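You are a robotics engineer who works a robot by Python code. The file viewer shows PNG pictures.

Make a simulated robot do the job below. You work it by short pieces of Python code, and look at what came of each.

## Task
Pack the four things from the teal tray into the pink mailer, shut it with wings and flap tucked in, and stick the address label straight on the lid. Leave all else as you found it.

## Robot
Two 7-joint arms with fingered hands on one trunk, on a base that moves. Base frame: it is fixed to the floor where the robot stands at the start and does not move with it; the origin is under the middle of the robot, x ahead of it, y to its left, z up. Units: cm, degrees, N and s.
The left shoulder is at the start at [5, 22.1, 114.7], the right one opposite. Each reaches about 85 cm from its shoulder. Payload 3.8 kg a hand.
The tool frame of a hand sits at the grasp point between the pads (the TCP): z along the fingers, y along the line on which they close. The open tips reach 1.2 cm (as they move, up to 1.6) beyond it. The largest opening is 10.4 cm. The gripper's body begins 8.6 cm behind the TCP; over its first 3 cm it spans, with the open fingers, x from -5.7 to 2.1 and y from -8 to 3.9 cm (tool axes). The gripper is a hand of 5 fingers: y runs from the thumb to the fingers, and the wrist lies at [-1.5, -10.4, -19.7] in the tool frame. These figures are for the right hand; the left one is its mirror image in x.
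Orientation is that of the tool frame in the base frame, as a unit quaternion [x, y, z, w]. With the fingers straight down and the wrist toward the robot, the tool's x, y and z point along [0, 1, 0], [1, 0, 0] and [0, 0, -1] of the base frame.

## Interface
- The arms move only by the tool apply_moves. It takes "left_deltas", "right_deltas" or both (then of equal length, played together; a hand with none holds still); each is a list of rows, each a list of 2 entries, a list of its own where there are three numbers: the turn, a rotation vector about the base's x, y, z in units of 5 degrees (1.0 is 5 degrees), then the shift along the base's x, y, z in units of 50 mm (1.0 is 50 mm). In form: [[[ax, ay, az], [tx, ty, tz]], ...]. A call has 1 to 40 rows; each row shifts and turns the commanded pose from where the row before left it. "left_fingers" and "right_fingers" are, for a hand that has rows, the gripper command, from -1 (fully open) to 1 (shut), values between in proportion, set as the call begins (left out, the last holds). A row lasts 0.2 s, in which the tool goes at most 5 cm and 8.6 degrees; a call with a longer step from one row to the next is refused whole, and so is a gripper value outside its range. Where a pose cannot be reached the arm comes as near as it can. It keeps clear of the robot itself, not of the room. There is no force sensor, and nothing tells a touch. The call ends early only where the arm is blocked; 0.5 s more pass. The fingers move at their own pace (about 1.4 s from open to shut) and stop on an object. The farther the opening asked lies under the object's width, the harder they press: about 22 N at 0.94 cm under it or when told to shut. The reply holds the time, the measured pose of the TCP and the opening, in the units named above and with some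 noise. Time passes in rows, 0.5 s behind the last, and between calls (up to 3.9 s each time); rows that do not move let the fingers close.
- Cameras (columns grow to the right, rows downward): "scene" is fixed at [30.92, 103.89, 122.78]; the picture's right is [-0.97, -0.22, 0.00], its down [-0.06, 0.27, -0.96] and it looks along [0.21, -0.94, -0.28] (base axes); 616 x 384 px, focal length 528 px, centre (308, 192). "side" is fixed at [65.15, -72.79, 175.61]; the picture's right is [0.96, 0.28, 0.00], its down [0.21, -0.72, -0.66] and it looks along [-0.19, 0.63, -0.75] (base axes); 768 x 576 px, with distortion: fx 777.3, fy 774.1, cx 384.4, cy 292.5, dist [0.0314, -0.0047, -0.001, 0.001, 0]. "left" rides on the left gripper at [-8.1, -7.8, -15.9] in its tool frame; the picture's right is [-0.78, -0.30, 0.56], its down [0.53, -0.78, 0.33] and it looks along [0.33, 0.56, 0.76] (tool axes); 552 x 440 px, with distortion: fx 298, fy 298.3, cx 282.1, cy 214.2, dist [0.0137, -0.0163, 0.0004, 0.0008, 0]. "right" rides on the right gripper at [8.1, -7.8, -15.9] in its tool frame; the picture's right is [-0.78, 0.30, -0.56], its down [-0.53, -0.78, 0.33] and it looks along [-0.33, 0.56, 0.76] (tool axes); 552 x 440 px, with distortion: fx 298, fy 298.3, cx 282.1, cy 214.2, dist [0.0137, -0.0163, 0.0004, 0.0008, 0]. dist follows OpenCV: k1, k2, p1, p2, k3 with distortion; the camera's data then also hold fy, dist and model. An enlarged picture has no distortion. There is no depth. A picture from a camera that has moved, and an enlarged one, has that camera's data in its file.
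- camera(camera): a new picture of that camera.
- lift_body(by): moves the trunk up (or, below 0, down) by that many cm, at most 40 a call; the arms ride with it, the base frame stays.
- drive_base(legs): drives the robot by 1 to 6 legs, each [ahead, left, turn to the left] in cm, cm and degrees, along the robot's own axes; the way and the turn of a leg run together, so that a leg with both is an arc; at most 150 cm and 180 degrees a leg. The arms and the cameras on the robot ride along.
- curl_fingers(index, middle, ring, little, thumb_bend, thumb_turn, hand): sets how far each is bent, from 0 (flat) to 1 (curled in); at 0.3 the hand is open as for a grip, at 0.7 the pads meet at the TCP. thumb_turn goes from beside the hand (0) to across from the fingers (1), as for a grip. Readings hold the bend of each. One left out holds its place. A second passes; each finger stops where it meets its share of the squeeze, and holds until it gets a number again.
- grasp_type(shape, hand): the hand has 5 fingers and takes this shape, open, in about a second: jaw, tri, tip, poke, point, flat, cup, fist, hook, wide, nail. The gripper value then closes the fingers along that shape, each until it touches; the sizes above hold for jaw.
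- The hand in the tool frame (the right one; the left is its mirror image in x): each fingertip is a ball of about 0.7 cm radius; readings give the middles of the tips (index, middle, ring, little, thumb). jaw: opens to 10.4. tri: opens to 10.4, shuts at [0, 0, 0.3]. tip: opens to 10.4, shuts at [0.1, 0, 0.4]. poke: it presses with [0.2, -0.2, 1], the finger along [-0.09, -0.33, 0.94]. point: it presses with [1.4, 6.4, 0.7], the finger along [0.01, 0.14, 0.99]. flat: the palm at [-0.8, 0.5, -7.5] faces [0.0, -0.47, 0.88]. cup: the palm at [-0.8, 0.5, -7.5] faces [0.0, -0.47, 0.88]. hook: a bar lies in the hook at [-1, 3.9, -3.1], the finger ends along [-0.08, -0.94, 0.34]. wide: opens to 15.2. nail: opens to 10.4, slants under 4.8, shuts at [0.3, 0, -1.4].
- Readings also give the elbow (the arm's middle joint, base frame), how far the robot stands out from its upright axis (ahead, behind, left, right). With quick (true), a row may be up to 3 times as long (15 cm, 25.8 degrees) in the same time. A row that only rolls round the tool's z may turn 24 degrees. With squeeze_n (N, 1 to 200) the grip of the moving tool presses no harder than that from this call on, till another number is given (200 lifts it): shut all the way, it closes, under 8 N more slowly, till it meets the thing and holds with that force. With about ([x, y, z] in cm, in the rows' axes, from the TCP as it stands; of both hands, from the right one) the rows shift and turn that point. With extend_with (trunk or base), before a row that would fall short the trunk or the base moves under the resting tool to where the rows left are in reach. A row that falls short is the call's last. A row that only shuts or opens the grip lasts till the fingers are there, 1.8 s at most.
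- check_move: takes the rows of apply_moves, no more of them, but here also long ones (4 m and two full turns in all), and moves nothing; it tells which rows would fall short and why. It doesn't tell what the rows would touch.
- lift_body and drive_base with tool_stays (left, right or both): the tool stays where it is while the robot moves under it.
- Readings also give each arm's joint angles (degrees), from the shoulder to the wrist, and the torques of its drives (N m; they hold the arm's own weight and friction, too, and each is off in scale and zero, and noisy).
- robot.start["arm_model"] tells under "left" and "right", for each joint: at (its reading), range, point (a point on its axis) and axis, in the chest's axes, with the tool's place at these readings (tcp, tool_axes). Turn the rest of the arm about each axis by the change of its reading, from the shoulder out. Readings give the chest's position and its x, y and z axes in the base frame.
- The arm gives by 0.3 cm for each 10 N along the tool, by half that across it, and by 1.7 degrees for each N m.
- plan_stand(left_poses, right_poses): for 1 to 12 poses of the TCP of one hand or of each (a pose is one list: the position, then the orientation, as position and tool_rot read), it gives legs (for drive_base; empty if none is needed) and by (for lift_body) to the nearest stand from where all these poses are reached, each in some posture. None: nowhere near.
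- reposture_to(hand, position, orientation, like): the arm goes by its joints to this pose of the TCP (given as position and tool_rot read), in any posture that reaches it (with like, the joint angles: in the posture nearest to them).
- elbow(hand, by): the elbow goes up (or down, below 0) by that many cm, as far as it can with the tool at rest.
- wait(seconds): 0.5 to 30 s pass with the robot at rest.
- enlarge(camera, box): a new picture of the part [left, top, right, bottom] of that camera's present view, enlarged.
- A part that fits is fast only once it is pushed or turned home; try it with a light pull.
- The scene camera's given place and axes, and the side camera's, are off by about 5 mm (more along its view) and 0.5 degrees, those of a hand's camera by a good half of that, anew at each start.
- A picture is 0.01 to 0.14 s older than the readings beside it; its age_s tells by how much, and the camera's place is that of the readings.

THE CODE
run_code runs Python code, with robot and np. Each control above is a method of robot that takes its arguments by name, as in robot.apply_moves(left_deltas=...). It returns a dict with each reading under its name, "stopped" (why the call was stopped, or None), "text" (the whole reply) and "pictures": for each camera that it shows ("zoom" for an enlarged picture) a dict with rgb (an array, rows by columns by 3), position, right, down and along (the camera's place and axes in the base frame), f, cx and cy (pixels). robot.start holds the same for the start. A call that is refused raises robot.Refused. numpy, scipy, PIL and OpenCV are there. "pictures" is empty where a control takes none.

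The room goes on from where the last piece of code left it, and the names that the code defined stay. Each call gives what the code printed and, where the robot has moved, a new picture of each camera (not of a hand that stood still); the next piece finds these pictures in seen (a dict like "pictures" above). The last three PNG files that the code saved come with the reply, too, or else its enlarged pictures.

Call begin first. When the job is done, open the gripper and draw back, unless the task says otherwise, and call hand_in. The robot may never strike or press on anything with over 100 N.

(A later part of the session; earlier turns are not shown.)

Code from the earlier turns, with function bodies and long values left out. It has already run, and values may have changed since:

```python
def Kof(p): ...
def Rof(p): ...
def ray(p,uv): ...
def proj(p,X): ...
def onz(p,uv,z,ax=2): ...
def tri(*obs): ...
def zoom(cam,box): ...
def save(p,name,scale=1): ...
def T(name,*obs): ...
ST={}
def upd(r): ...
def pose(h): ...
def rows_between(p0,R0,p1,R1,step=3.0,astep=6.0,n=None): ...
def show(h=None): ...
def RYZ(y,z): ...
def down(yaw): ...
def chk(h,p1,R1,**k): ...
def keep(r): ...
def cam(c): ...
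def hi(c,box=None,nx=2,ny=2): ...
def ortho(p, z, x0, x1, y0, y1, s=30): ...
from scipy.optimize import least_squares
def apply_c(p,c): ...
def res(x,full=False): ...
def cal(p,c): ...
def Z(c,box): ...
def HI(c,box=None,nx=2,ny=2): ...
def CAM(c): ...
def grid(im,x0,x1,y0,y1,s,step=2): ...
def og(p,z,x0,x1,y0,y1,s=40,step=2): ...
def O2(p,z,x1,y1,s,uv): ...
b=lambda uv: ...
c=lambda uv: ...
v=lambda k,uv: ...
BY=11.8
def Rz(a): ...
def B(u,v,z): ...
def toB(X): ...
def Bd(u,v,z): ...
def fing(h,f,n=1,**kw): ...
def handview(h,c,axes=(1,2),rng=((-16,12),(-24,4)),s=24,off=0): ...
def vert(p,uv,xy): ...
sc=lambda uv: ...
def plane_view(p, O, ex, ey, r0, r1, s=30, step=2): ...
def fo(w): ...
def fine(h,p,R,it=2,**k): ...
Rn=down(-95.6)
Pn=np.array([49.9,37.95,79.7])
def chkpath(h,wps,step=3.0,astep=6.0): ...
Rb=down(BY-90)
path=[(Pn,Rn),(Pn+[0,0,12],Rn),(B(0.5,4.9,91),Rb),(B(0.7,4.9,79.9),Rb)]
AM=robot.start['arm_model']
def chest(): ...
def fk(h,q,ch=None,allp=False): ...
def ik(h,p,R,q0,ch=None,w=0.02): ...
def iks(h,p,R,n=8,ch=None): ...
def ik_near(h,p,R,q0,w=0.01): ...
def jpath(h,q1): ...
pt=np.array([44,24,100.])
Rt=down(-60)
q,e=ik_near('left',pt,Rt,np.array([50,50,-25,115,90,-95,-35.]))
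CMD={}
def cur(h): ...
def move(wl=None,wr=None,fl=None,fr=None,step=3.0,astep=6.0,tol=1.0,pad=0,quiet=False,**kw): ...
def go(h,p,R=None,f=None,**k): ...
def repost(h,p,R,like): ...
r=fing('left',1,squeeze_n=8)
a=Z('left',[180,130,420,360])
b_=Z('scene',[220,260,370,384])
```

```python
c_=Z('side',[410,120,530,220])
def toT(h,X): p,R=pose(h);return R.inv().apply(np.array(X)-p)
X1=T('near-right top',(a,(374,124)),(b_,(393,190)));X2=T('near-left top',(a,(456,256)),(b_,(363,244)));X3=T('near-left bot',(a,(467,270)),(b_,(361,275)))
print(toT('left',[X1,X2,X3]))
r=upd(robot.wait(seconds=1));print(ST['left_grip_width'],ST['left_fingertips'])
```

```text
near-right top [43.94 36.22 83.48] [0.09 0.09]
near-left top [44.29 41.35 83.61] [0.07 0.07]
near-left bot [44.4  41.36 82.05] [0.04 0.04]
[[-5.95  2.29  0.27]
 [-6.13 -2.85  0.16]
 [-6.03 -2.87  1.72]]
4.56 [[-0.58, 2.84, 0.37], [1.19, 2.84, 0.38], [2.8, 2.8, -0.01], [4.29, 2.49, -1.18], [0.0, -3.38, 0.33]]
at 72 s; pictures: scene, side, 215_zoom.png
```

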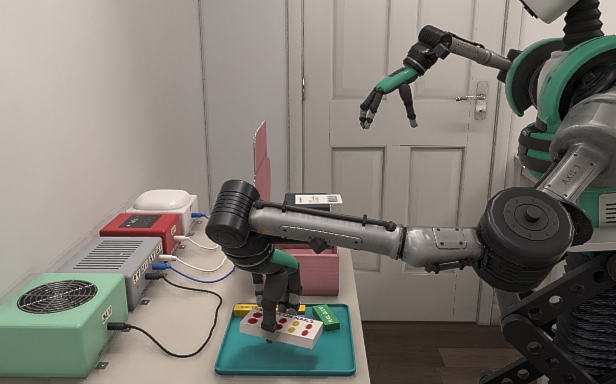

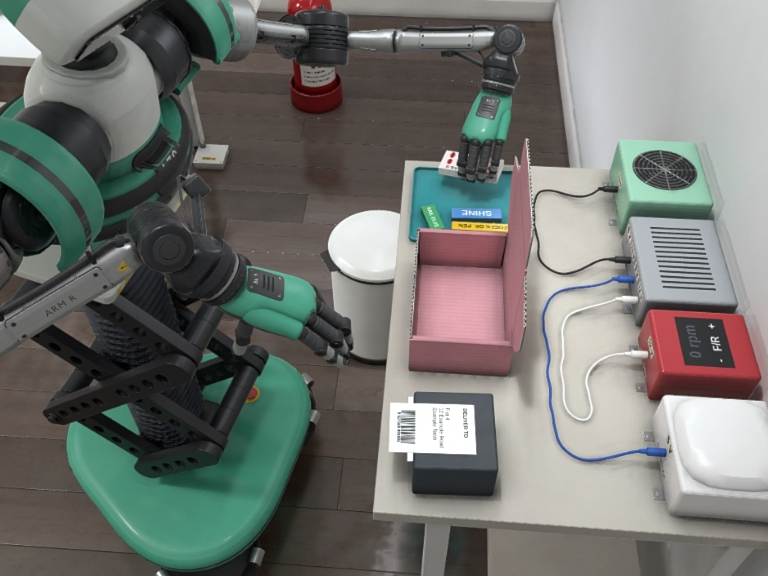

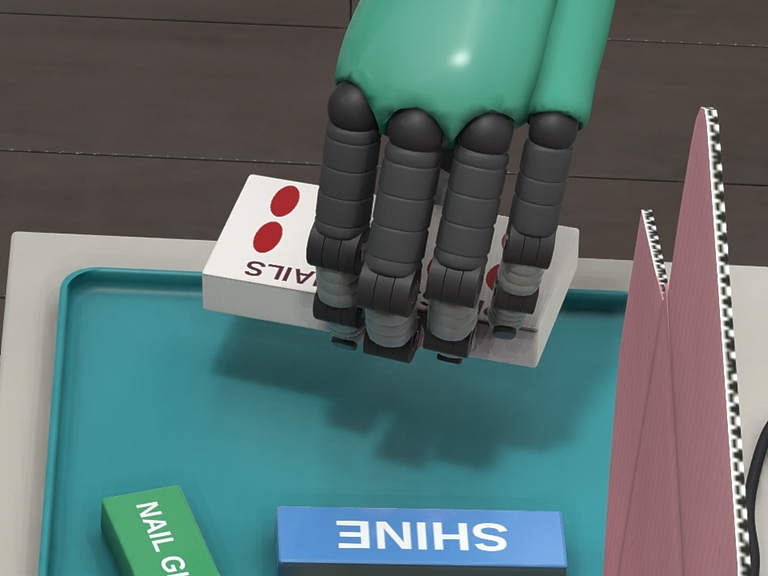

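```python
move(wl=[(B(0.3,30,91),Rb),(B(0.3,4.7,91),Rb),(B(0.4,4.7,87),Rb)],step=2,astep=4)
show('left')
b_=Z('scene',[220,100,380,300]);c_=Z('side',[400,120,560,380])
```

```text
left at [54.13 11.77 87.06] B [ 0.52  4.78 87.06] err [0.1  0.1  0.06] 0.6 deg w 4.5
left [54.13 11.77 87.06] y [ 0.2  -0.98 -0.  ] z [ 0.  0. -1.] w 4.5 q [54.0, 32.9, -37.0, 87.6, 77.3, -82.6, -45.5] elb [25.07, 36.34, 97.94]
at 77 s; pictures: scene, left, side, 219_zoom.png, 220_zoom.png
```

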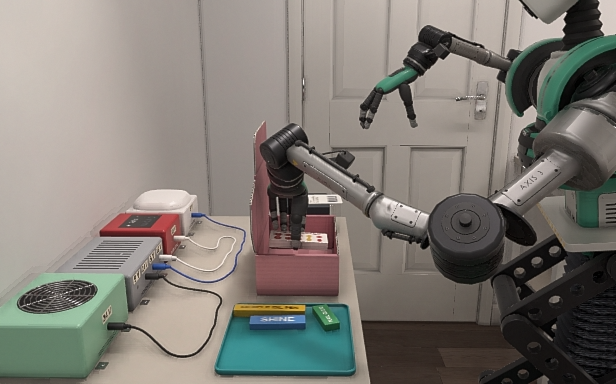

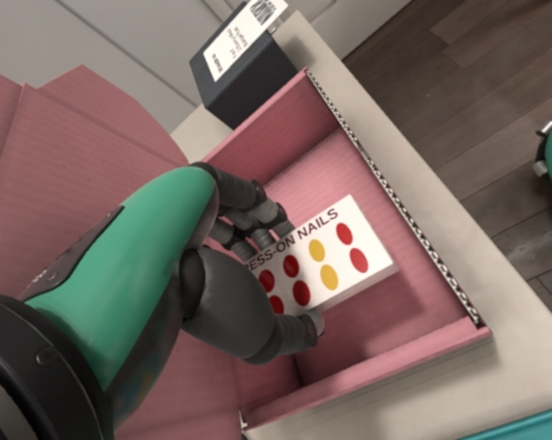

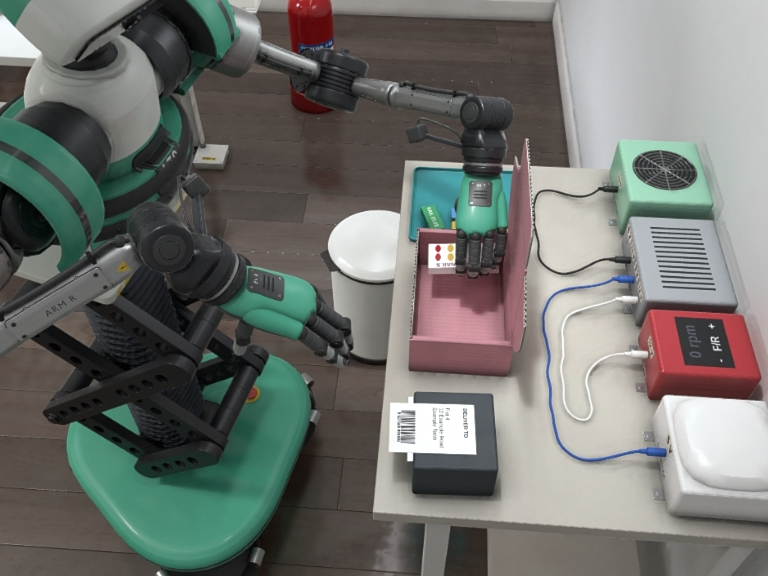

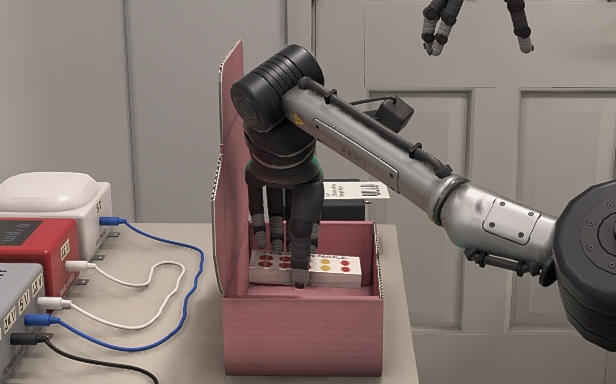

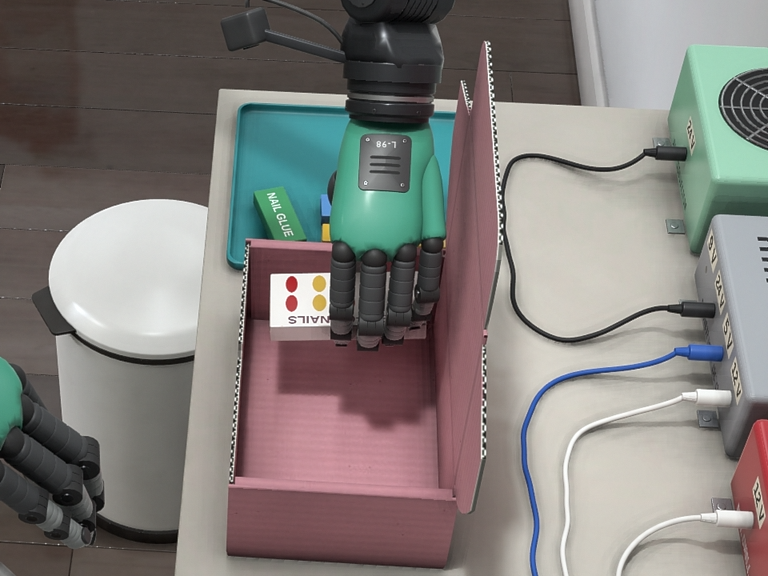

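```python
go('left',B(0.5,4.6,81),Rb,step=1.2)
go('left',B(0.5,4.6,80.05),Rb,step=.4)
r=fing('left',fo(6.0));print(ST['left_grip_width'],ST['left_fingertips'])
a=Z('left',[180,100,480,380]);c_=Z('side',[400,200,540,380])
```

```text
left at [54.16 11.52 80.9 ] B [ 0.5   4.52 80.9 ] err [ 0.01 -0.08 -0.1 ] 0.6 deg w 4.5
left at [54.39 11.63 80.14] B [ 0.74  4.58 80.14] err [0.24 0.03 0.09] 0.6 deg w 4.5
6.14 [[-0.58, 3.65, 0.37], [1.1, 3.67, 0.36], [2.65, 3.72, -0.05], [4.22, 3.85, -1.16], [0.04, -3.98, 0.33]]
at 80 s; pictures: scene, left, side, 225_zoom.png, 226_zoom.png
```

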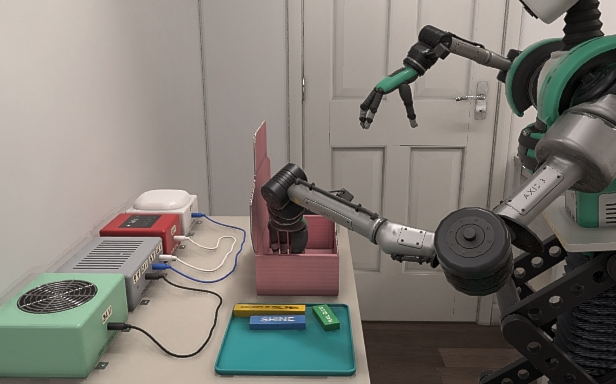

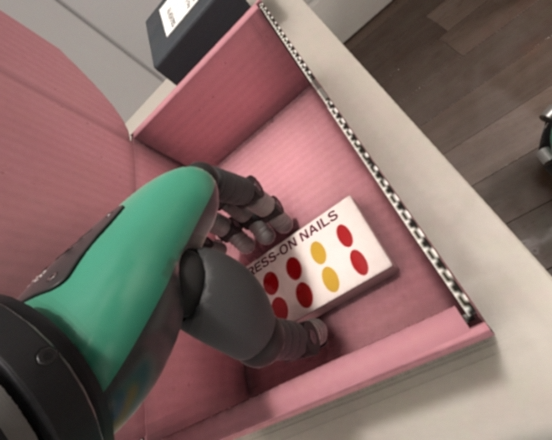

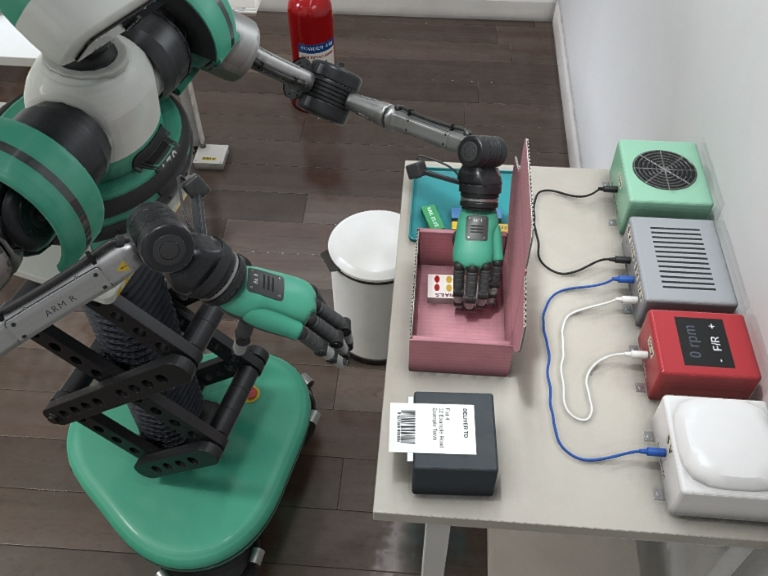

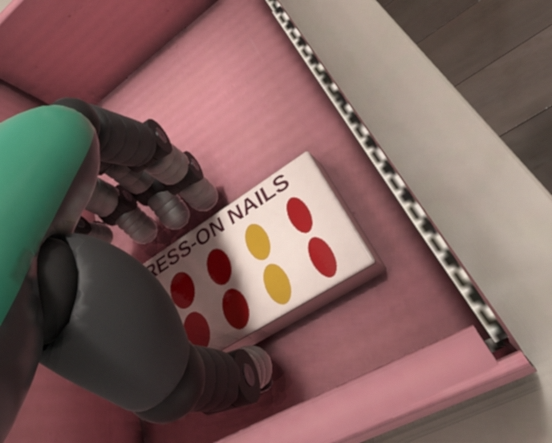

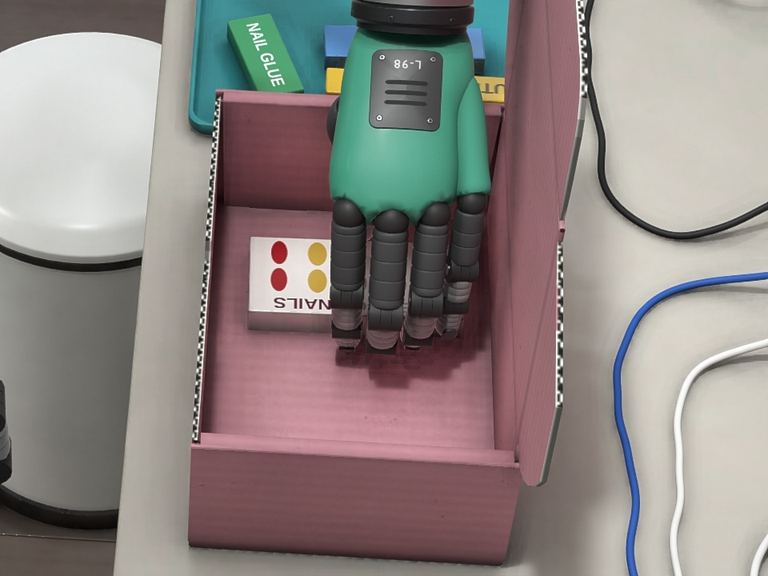

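```python
print(toB(T('nr',(a,(307,150)),(c_,(249,311)))),toB(T('nl',(a,(374,262)),(c_,(250,237)))))
go('left',B(-0.7,4.7,79.9),Rb,step=.6)
fing('left',1,squeeze_n=6);print(ST['left_grip_width'])
go('left',B(0.35,4.7,79.95),Rb,step=.4)
fing('left',fo(6.0))
move(wl=[(B(0.2,4.6,82),Rb),(B(-1,4.6,92),Rb)],step=1.5)
c_=Z('side',[400,200,540,380])
```

```text
nr [49.08  8.08 79.97] [0.02 0.02]
nl [47.93 13.13 79.88] [0.06 0.06]
[-5.18  2.19 79.97] [-5.28  7.37 79.88]
left at [53.03 11.52 79.92] B [-0.61  4.76 79.92] err [0.08 0.07 0.02] 0.5 deg w 6.14
4.69
left at [54.   11.64 79.94] B [ 0.36  4.67 79.94] err [ 0.02 -0.02 -0.01] 0.5 deg w 4.7
left at [52.73 11.34 92.14] B [-0.94  4.64 92.14] err [0.05 0.05 0.14] 0.4 deg w 5.99
at 87 s; pictures: scene, left, side, 233_zoom.png
```

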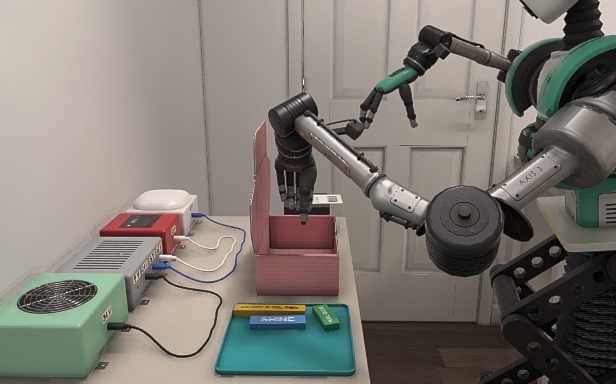

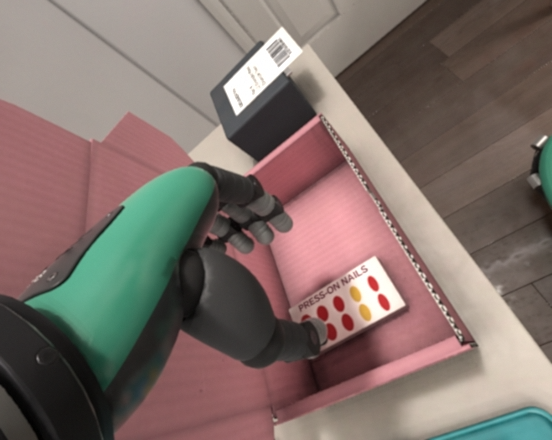

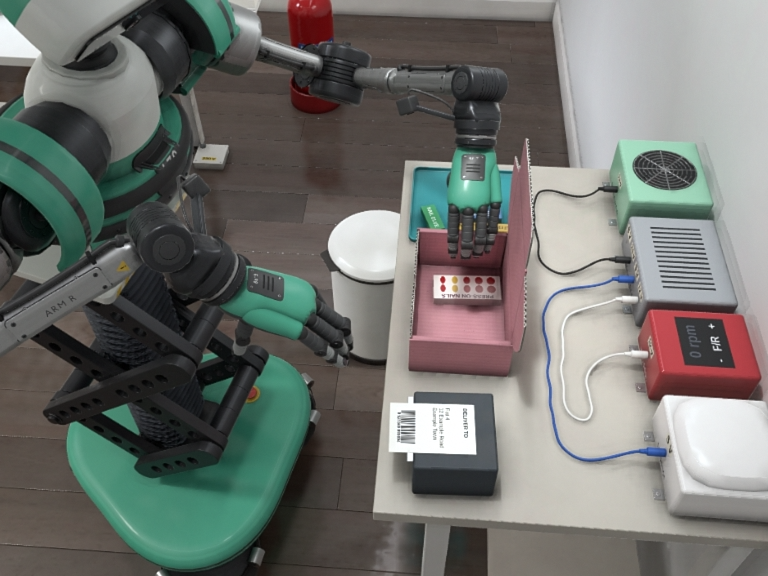

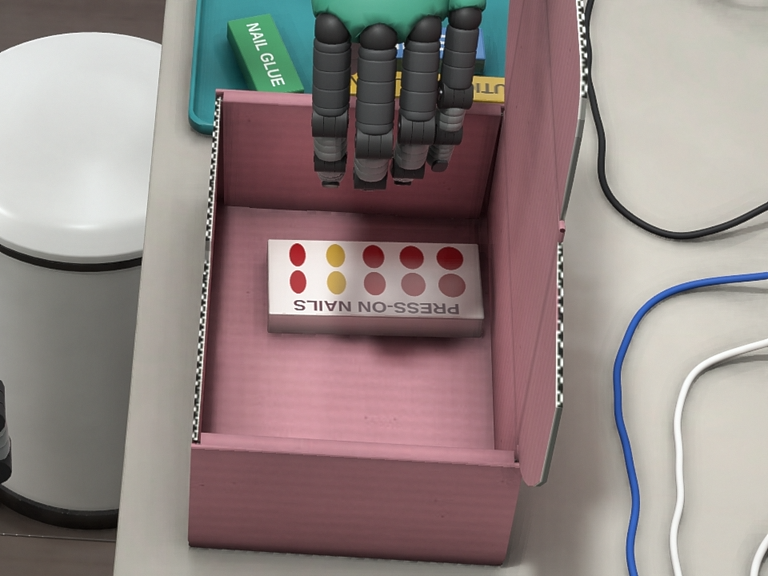

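```python
Rs=down(14);Ps=np.array([52.71,29.91,79.5])
chkpath('left',[(B(-3,22,93),Rb),(Ps+[-3,0,10],Rs),(Ps+[0,0,2],Rs),(Ps,Rs)])
move(wl=[(B(-3,22,93),Rb),(Ps+[-3,0,10],Rs),(Ps+[0,0,5],Rs),(Ps+[0,0,1.6],Rs)],fl=fo(10.0),step=2.5)
show('left')
a=Z('left',[200,140,440,400]);b_=Z('scene',[220,260,370,384])
```

```text
26 every row is in reach
left at [52.75 29.84 80.9 ] B [ 2.86 22.75 80.9 ] err [ 0.04 -0.07 -0.2 ] 0.2 deg w 9.63
left [52.75 29.84 80.9 ] y [ 0.97  0.24 -0.  ] z [-0. -0. -1.] w 9.63 q [26.8, 53.1, -26.7, 111.2, 28.8, -73.3, 48.9] elb [13.75, 44.8, 97.51]
at 93 s; pictures: scene, left, side, 237_zoom.png, 238_zoom.png
```

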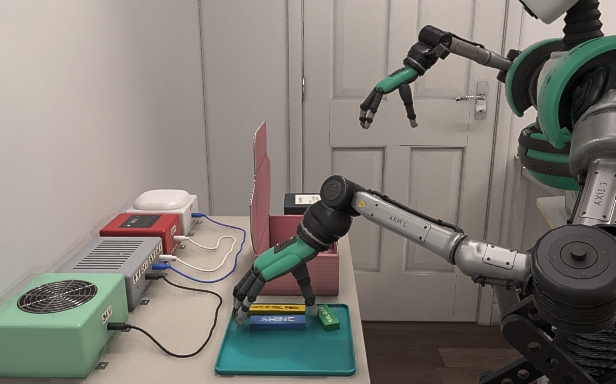

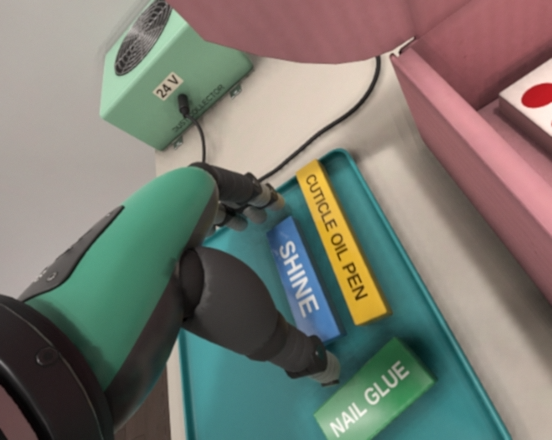

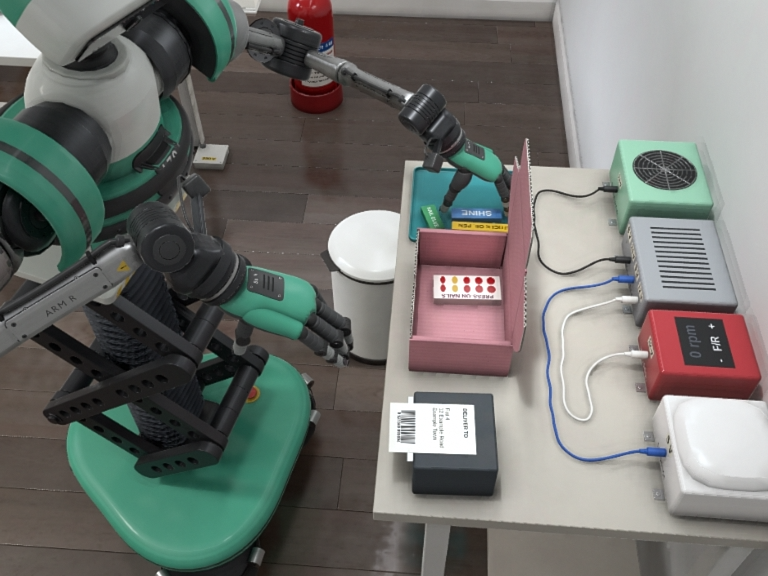

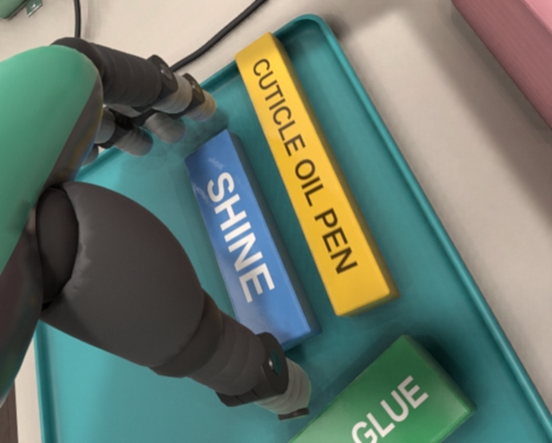

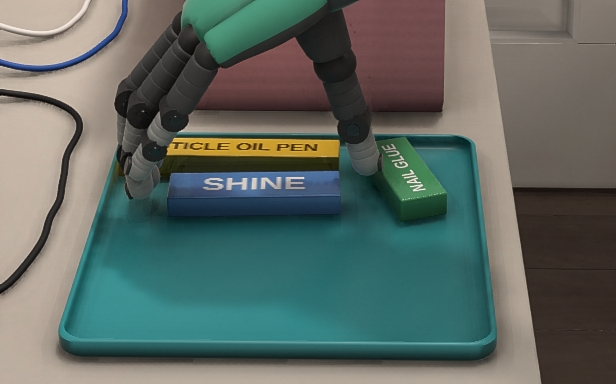

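```python
go('left',Ps+[0,0,0.05],Rs,step=.5)
fing('left',fo(8.0),n=3,squeeze_n=6);print(ST['left_grip_width'],ST['left_fingertips'])
Ps2=Ps+Bd(-1,5.5,0)
move(wl=[(Ps+[0,0,0.8],Rs),(Ps2+[0,0,0.8],down(BY)),(Ps2+[0,0,0.1],down(BY))],step=.8)
fing('left',fo(10.2))
move(wl=[(Ps2+[0,0,3],down(BY)),(Ps2+[-6,-4,10],down(20))],step=2)
a=HI('left',[200,140,552,440],2,2)
save(og(a,79.5,38,62,22,46,36),'a.png')
```

```text
left at [52.66 29.79 79.62] B [ 2.76 22.71 79.62] err [-0.05 -0.12  0.07] 0.2 deg w 9.63
8.72 [[-0.62, 4.99, 0.33], [1.06, 5.1, 0.35], [2.87, 4.49, -0.02], [4.22, 4.37, -1.35], [-0.02, -5.14, 0.32]]
left at [50.54 34.94 79.65] B [ 1.74 28.19 79.65] err [-0.07 -0.15  0.05] 0.2 deg w 8.55
left at [44.72 30.9  89.61] B [-4.78 25.43 89.61] err [ 0.11 -0.19  0.11] 0.2 deg w 9.56
at 107 s; pictures: scene, left, side, a.png
```

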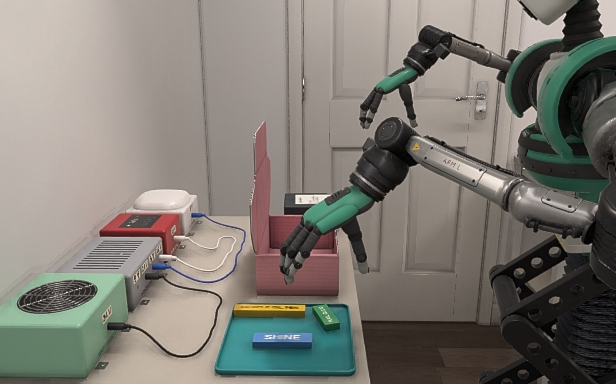

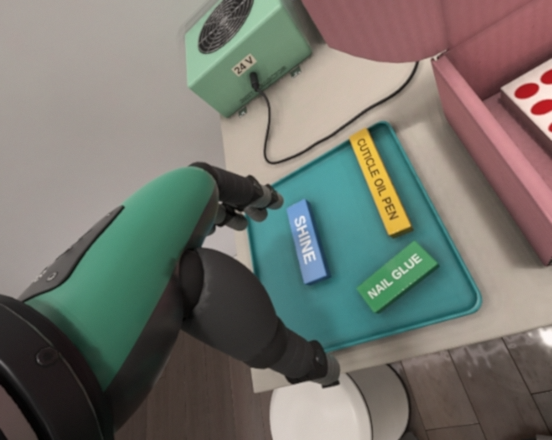

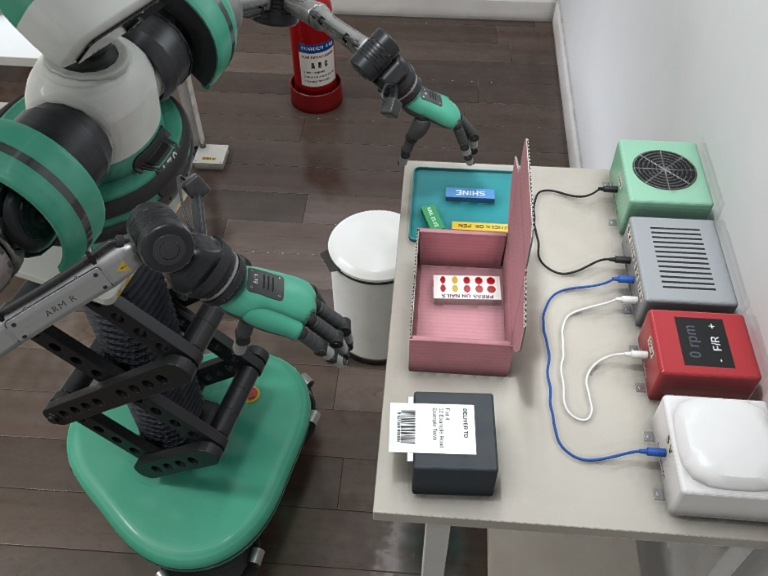

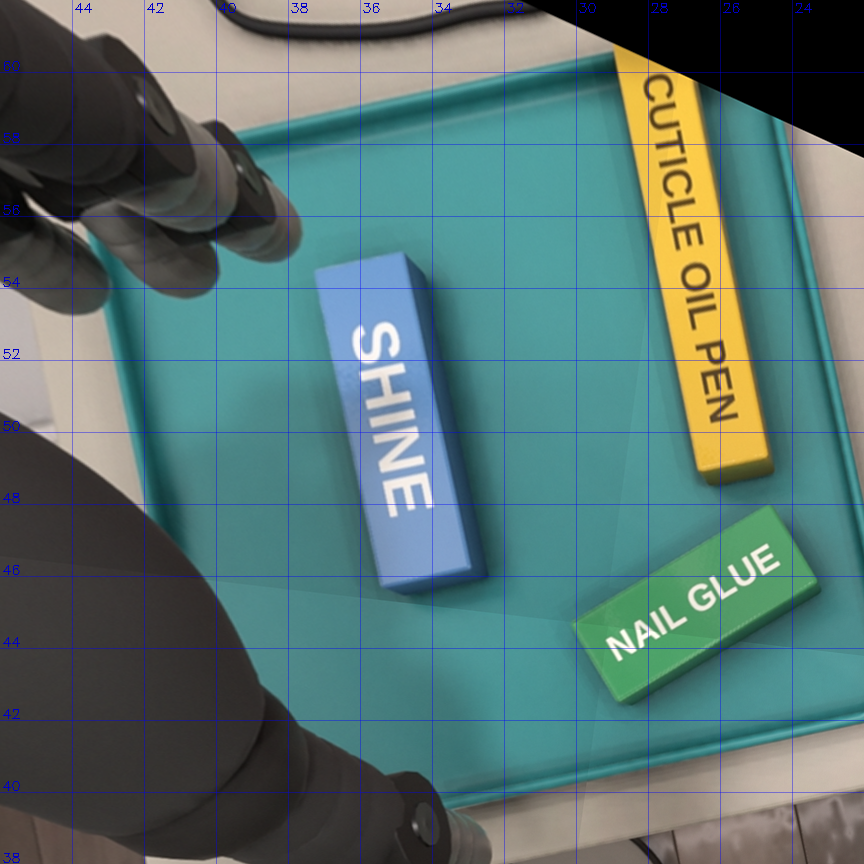

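```python
Rp=down(11-90);Pp=np.array([51.06,26.08,79.75])+Bd(0,0.2,0)
print(toB(Pp))
chkpath('left',[(Pp+[-4,2,11],Rp),(Pp+[0,0,6],Rp),(Pp,Rp),(Pp+[-4,0,12],Rp),(B(-3.5,-1,91),Rb),(B(-3.2,-1,79.9),Rb)])
move(wl=[(Pp+[-4,2,11],Rp),(Pp+[-1,0,6],Rp),(Pp+[0,0,1.6],Rp)],fl=fo(2.9),step=2)
show('left');print(ST['left_fingertips'])
a=Z('left',[180,120,400,340]);b_=Z('scene',[200,200,370,360]);c_=Z('side',[420,130,550,260])
```

```text
[ 0.44 19.61 79.75]
39 every row is in reach
left at [51.03 26.15 81.1 ] B [ 0.42 19.49 81.1 ] err [ 0.01 -0.13 -0.25] 0.3 deg w 3.09
left [51.03 26.15 81.1 ] y [ 0.19 -0.98  0.  ] z [-0. -0. -1.] w 3.09 q [40.8, 48.4, -28.0, 86.2, 88.1, -81.2, -64.1] elb [18.57, 43.0, 98.25]
[[-0.62, 2.19, 0.43], [1.15, 2.21, 0.37], [2.63, 2.21, 0.15], [4.32, 2.3, -1.25], [-0.06, -2.27, 0.29]]
at 115 s; pictures: scene, left, side, 252_zoom.png, 253_zoom.png, 254_zoom.png
```

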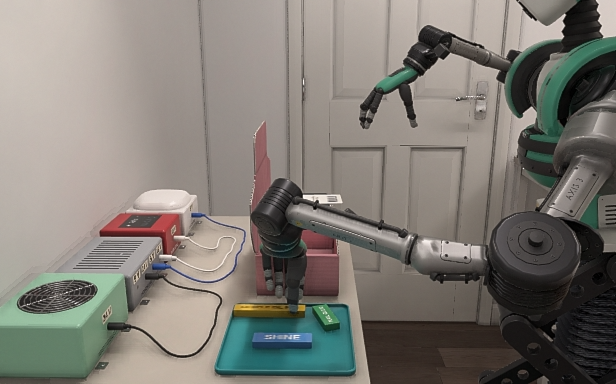

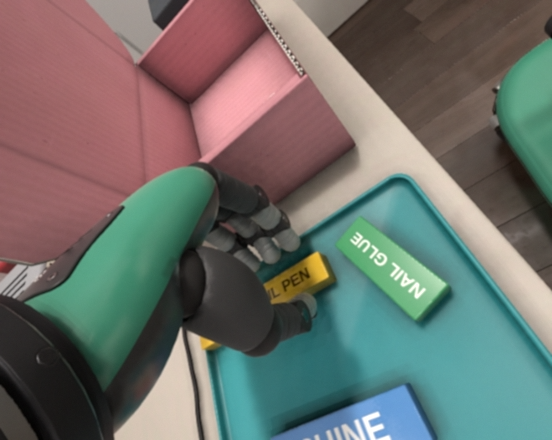

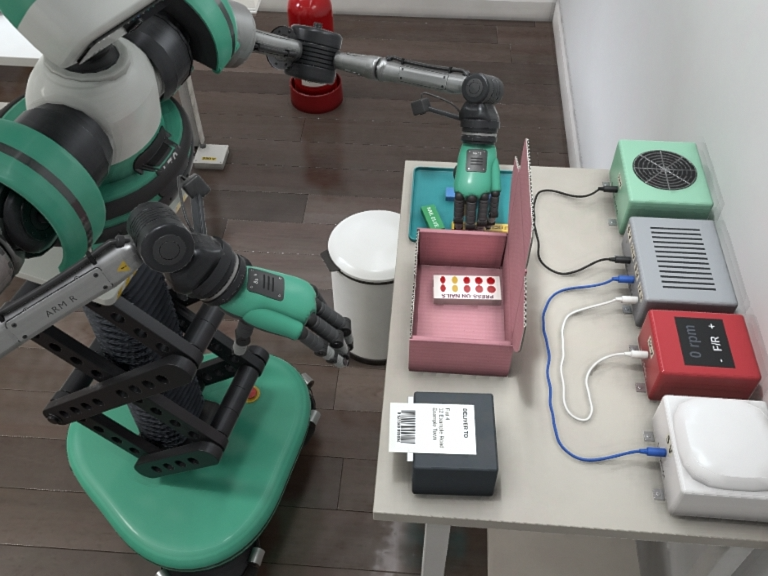

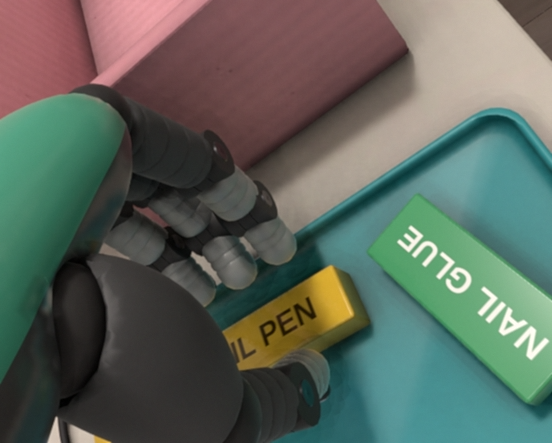

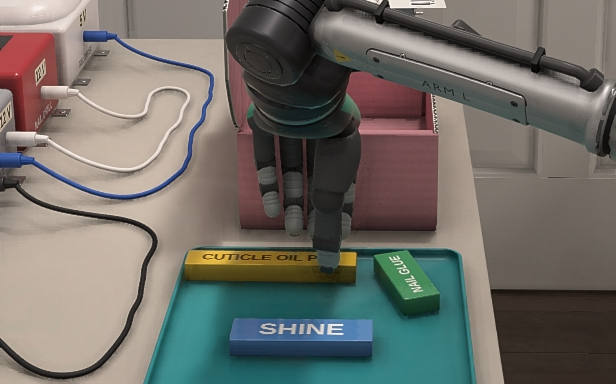

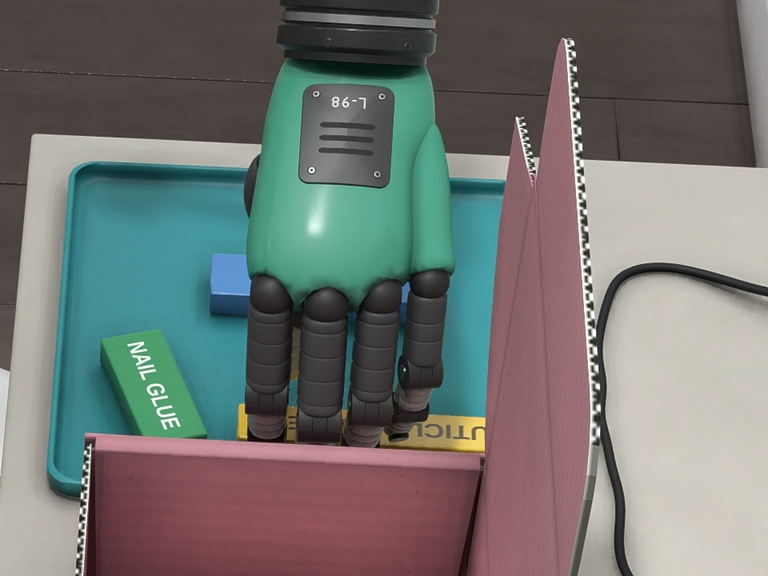

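```python
go('left',Pp+Bd(0,0.2,0.8),Rp,step=.5)
go('left',Pp+Bd(0,0.2,-0.1),Rp,step=.4)
fing('left',1,squeeze_n=10);print(ST['left_grip_width'],ST['left_fingertips'])
move(wl=[(Pp+Bd(-0.4,0.3,0.6),Rp),(Pp+Bd(-1.0,0.5,2),Rp),(Pp+Bd(-4.5,1,4),Rp)],step=.8);print(ST['left_fingertips'])
a=Z('left',[140,120,400,400]);b_=Z('scene',[200,200,370,360]);c_=Z('side',[420,130,550,260])
```

```text
left at [51.18 26.32 80.51] B [ 0.61 19.62 80.51] err [ 0.2  -0.15 -0.04] 0.3 deg w 3.09
left at [51.04 26.3  79.58] B [ 0.46 19.63 79.58] err [ 0.06 -0.17 -0.07] 0.1 deg w 3.09
2.2 [[-0.65, 1.7, 0.24], [1.18, 1.72, 0.35], [2.89, 1.55, -0.02], [4.19, 1.55, -1.29], [-0.14, -1.43, 0.26]]
left at [46.36 26.19 83.65] B [-4.14 20.48 83.65] err [-0.05 -0.14 -0.1 ] 0.3 deg w 2.18
[[-0.48, 1.57, 0.33], [1.19, 1.65, 0.28], [2.89, 1.55, -0.02], [4.17, 1.42, -1.2], [-0.14, -1.43, 0.26]]
at 120 s; pictures: scene, left, side, 260_zoom.png, 261_zoom.png, 262_zoom.png
```

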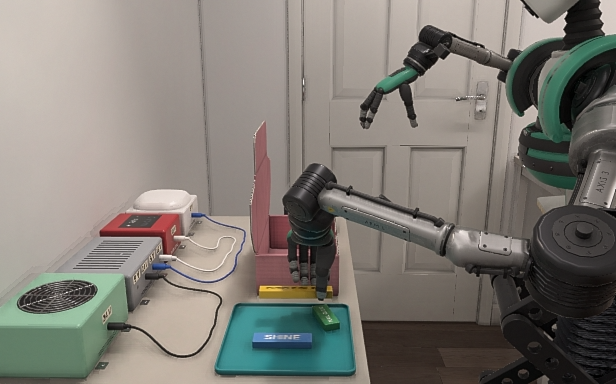

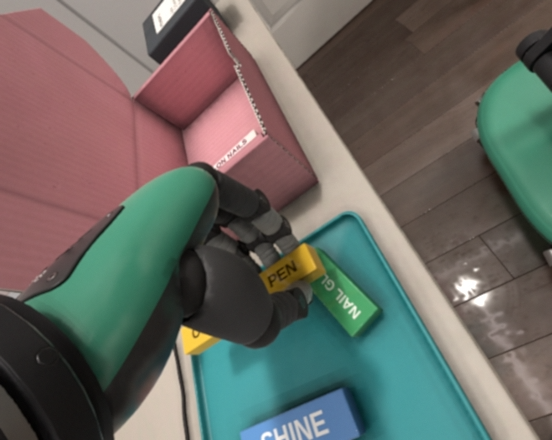

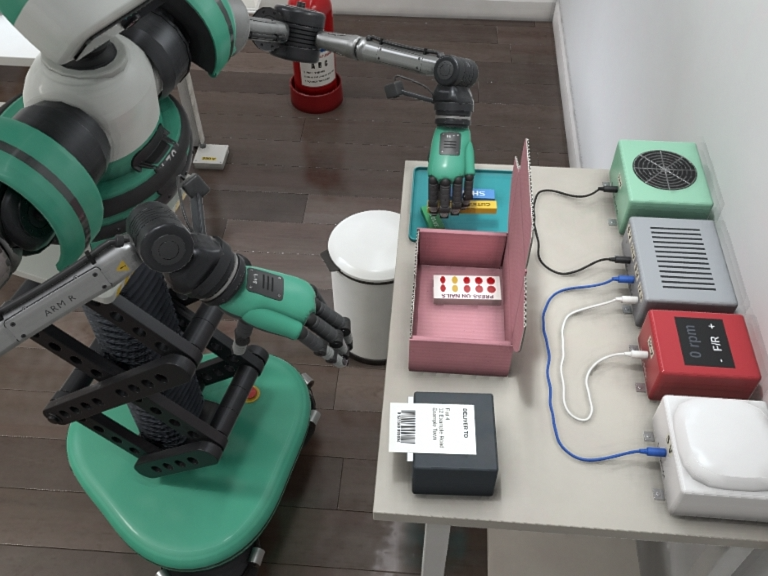

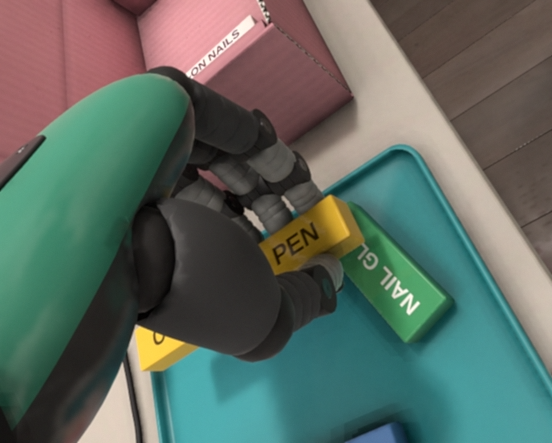

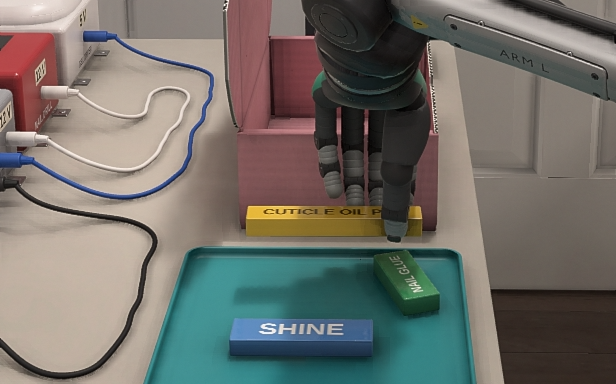

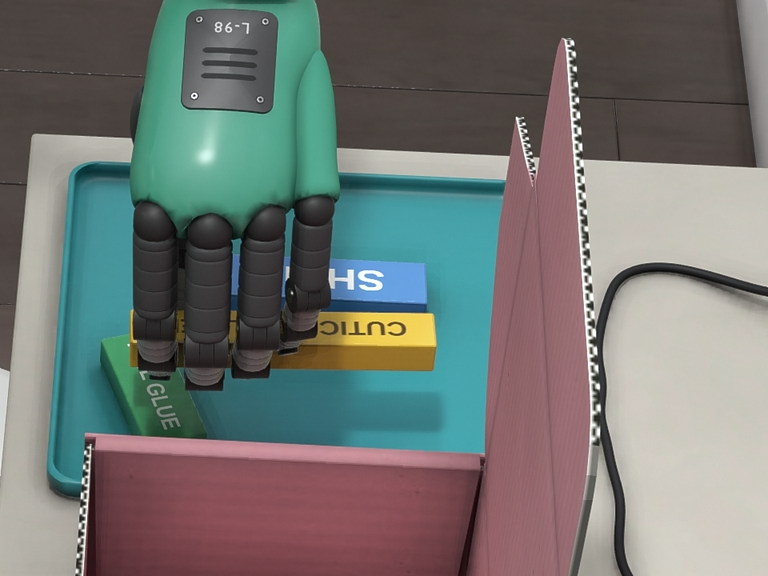

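```python
X=[T('far-left top',(b_,(246,217)),(c_,(435,314))),T('near-left top',(b_,(422,218)),(c_,(132,311)),(a,(351,233))),T('far-right top',(b_,(248,206)),(c_,(436,346)))]
print(toT('left',X))
move(wl=[(B(-4.2,20,90.5),Rb),(B(-4,-1.2,90.5),Rb),(B(-3.7,-1.2,87.5),Rb)],step=2)
c_=Z('side',[400,200,540,380]);b_=Z('scene',[220,160,380,300])
```

```text
far-left top [55.88 29.54 83.86] [0.03 0.03]
near-left top [44.27 26.65 83.65] [0.02 0.08 0.07]
far-right top [56.27 27.8  83.8 ] [0.01 0.01]
[[ 9.98 -1.49 -0.2 ]
 [-1.96 -0.85 -0.01]
 [10.04  0.29 -0.14]]
left at [51.27  4.97 87.35] B [-3.67 -1.3  87.35] err [ 0.05 -0.09 -0.15] 0.1 deg w 1.99
at 124 s; pictures: scene, left, side, 265_zoom.png, 266_zoom.png
```

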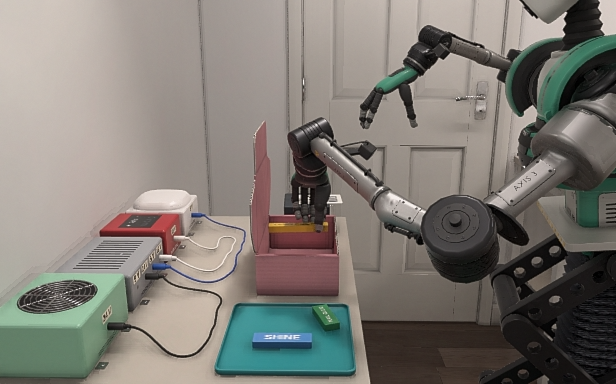

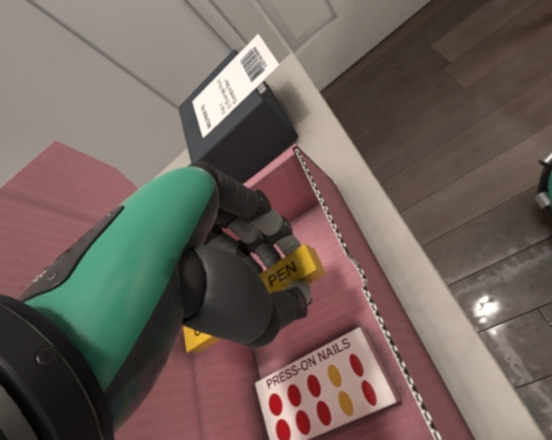

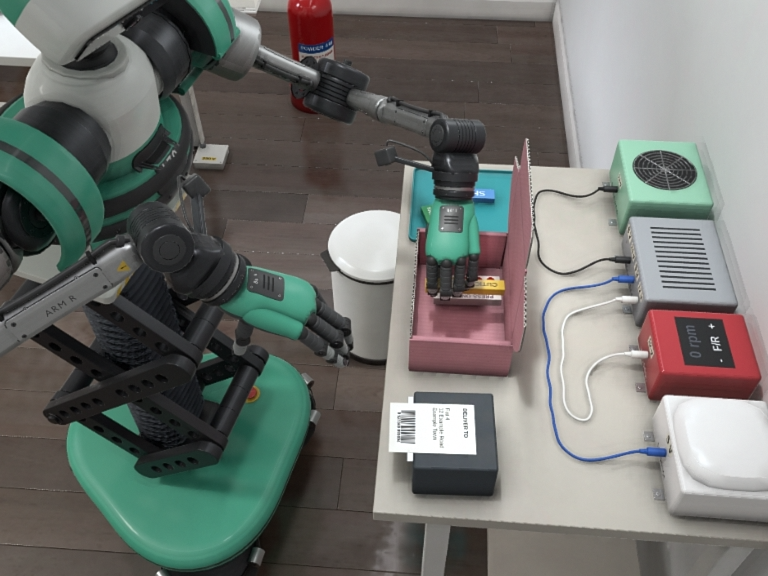

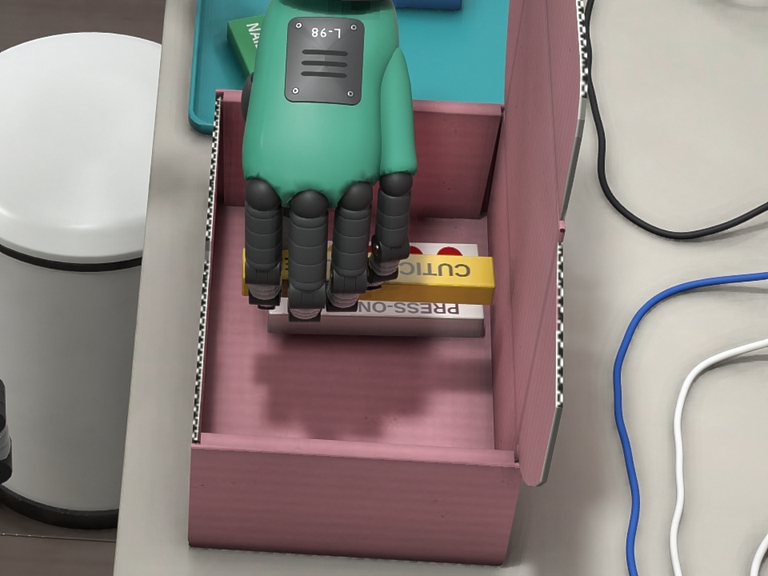

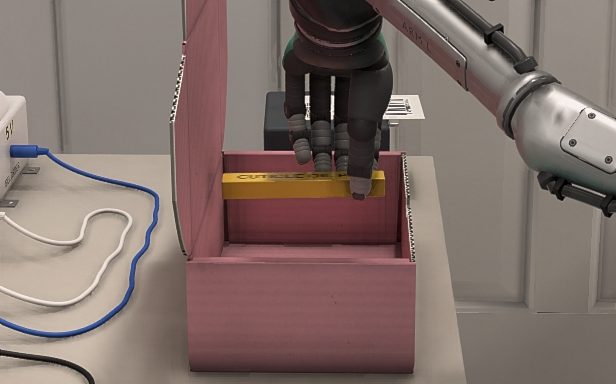

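```python
move(wl=[(B(-3.6,-1.2,81),Rb)],step=1.2)
move(wl=[(B(-3.3,-1.2,80.3),Rb),(B(-3.25,-1.2,79.85),Rb)],step=.4)
fing('left',fo(2.7));print(ST['left_grip_width'])
move(wl=[(B(-3.25,-1.25,82.5),Rb)],step=.8)
move(wl=[(B(-0.4,2.6,82.5),Rb)],fl=-1,step=1.0,pad=3)
c_=Z('side',[400,200,540,380]);a=Z('left',[180,100,480,400])
```

```text
left at [51.42  4.92 80.79] B [-3.54 -1.38 80.79] err [ 0.1  -0.16 -0.21] 0.1 deg w 1.93
left at [51.74  4.98 79.54] B [-3.21 -1.38 79.54] err [ 0.08 -0.17 -0.31] 0.1 deg w 1.93
2.74
left at [51.78  4.9  82.44] B [-3.19 -1.47 82.44] err [ 0.11 -0.2  -0.06] 0.1 deg w 2.85
left at [53.71  9.32 82.39] B [-0.39  2.46 82.39] err [ 0.03 -0.13 -0.11] 0.1 deg w 9.97
at 131 s; pictures: scene, left, side, 273_zoom.png, 274_zoom.png
```

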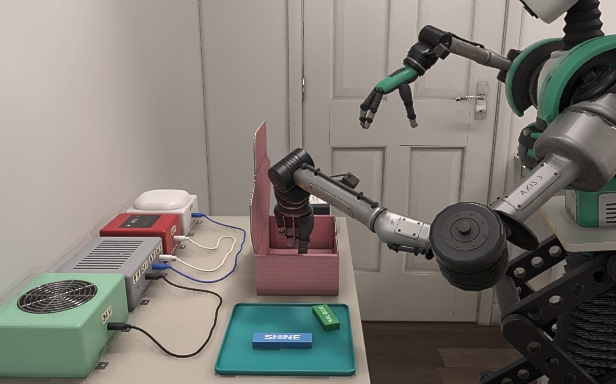

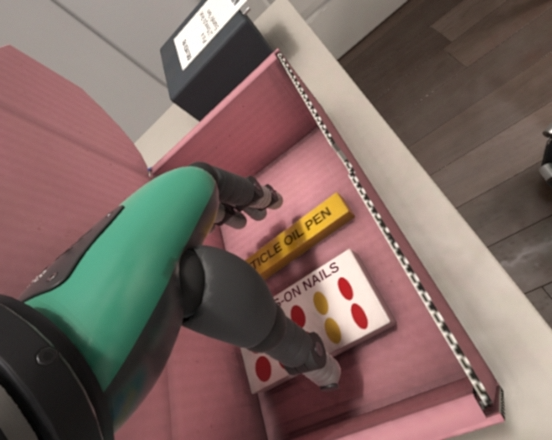

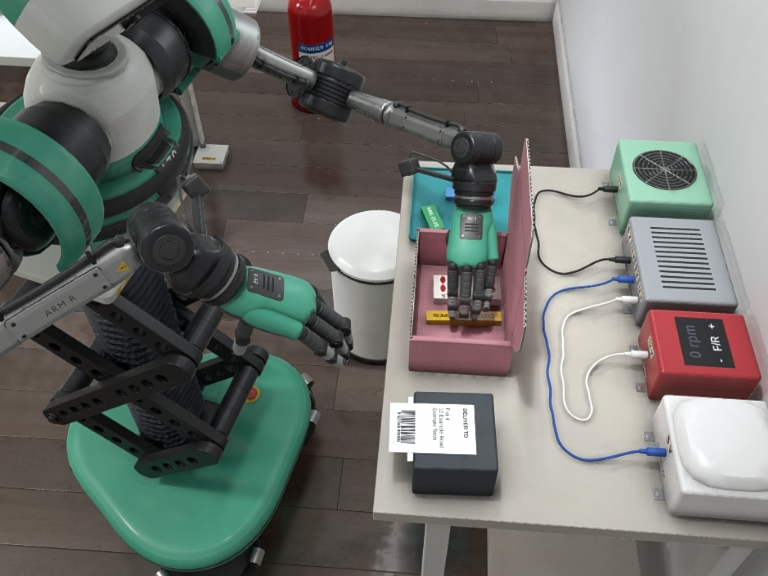

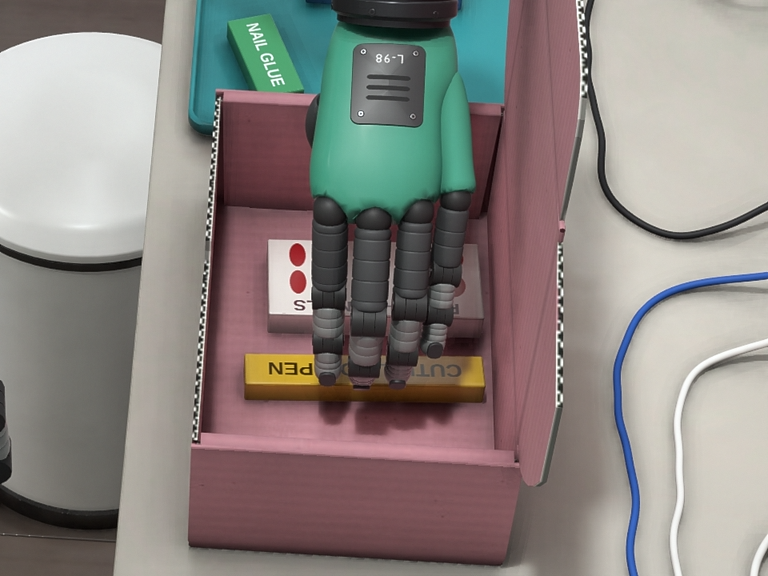

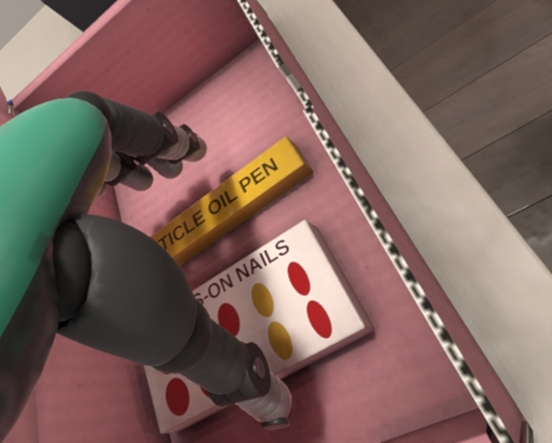

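```python
print(toB(onz(c_,(245,381),79.8)),toB(onz(c_,(484,385),79.8)),toB(onz(c_,(246,354),79.8)),toB(onz(c_,(268,239),79.95)),toB(onz(c_,(478,244),79.95)),toB(onz(c_,(268,313),79.95)))
def tips(h):
    p,R=pose(h);return p+R.apply(np.array(ST[h+'_fingertips']))
print(toB(tips('left')))
```

```text
[-5.24 -2.26 79.8 ] [ 6.6  -1.67 79.8 ] [-5.25 -0.51 79.8 ] [-4.4   7.22 79.95] [ 6.51  7.64 79.95] [-4.24  2.14 79.95]
[[-0.93 -3.33 82.07]
 [ 0.71 -3.51 82.  ]
 [ 2.46 -3.49 82.42]
 [ 3.96 -3.16 84.23]
 [-0.45  8.33 82.27]]
at 131 s; pictures: none, as the robot has not moved
```

```python
go('left',B(-0.4,2.8,80.0),Rb,step=.6)
go('left',B(-0.4,4.0,79.9),Rb,step=.3,f=fo(7.3),squeeze_n=3,pad=4);print(ST['left_fingertips'])
fing('left',fo(8.4))
go('left',B(-0.6,3.9,83),Rb,step=1)
Rs=Rb;Ps=np.array([50.4,35.1,79.5])+Bd(-1.2,0,0)
move(wl=[(B(-1.5,3.9,91),Rb),(B(-1.5,24,91),Rb),(Ps+[0,0,6],Rs),(Ps+[0,0,1.5],Rs)],fl=fo(3.6),step=2.5)
c_=Z('side',[400,200,540,380]);a=Z('left',[180,120,400,340])
```

```text
left at [53.68  9.52 79.94] B [-0.38  2.66 79.94] err [ 0.04 -0.13 -0.06] 0.1 deg w 9.97
left at [53.43 10.64 79.79] B [-0.4   3.81 79.79] err [ 0.04 -0.18 -0.11] 0.1 deg w 7.43
[[-0.58, 4.25, 0.33], [1.21, 4.29, 0.38], [2.82, 4.47, -0.01], [4.33, 4.62, -1.45], [-0.01, -4.46, 0.36]]
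left at [53.3  10.41 82.77] B [-0.57  3.61 82.77] err [ 0.08 -0.27 -0.23] 0.1 deg w 8.62
left at [49.27 34.81 80.85] B [ 0.47 28.32 80.85] err [ 0.04 -0.04 -0.15] 0.3 deg w 3.42
at 140 s; pictures: scene, left, side, 281_zoom.png, 282_zoom.png
```

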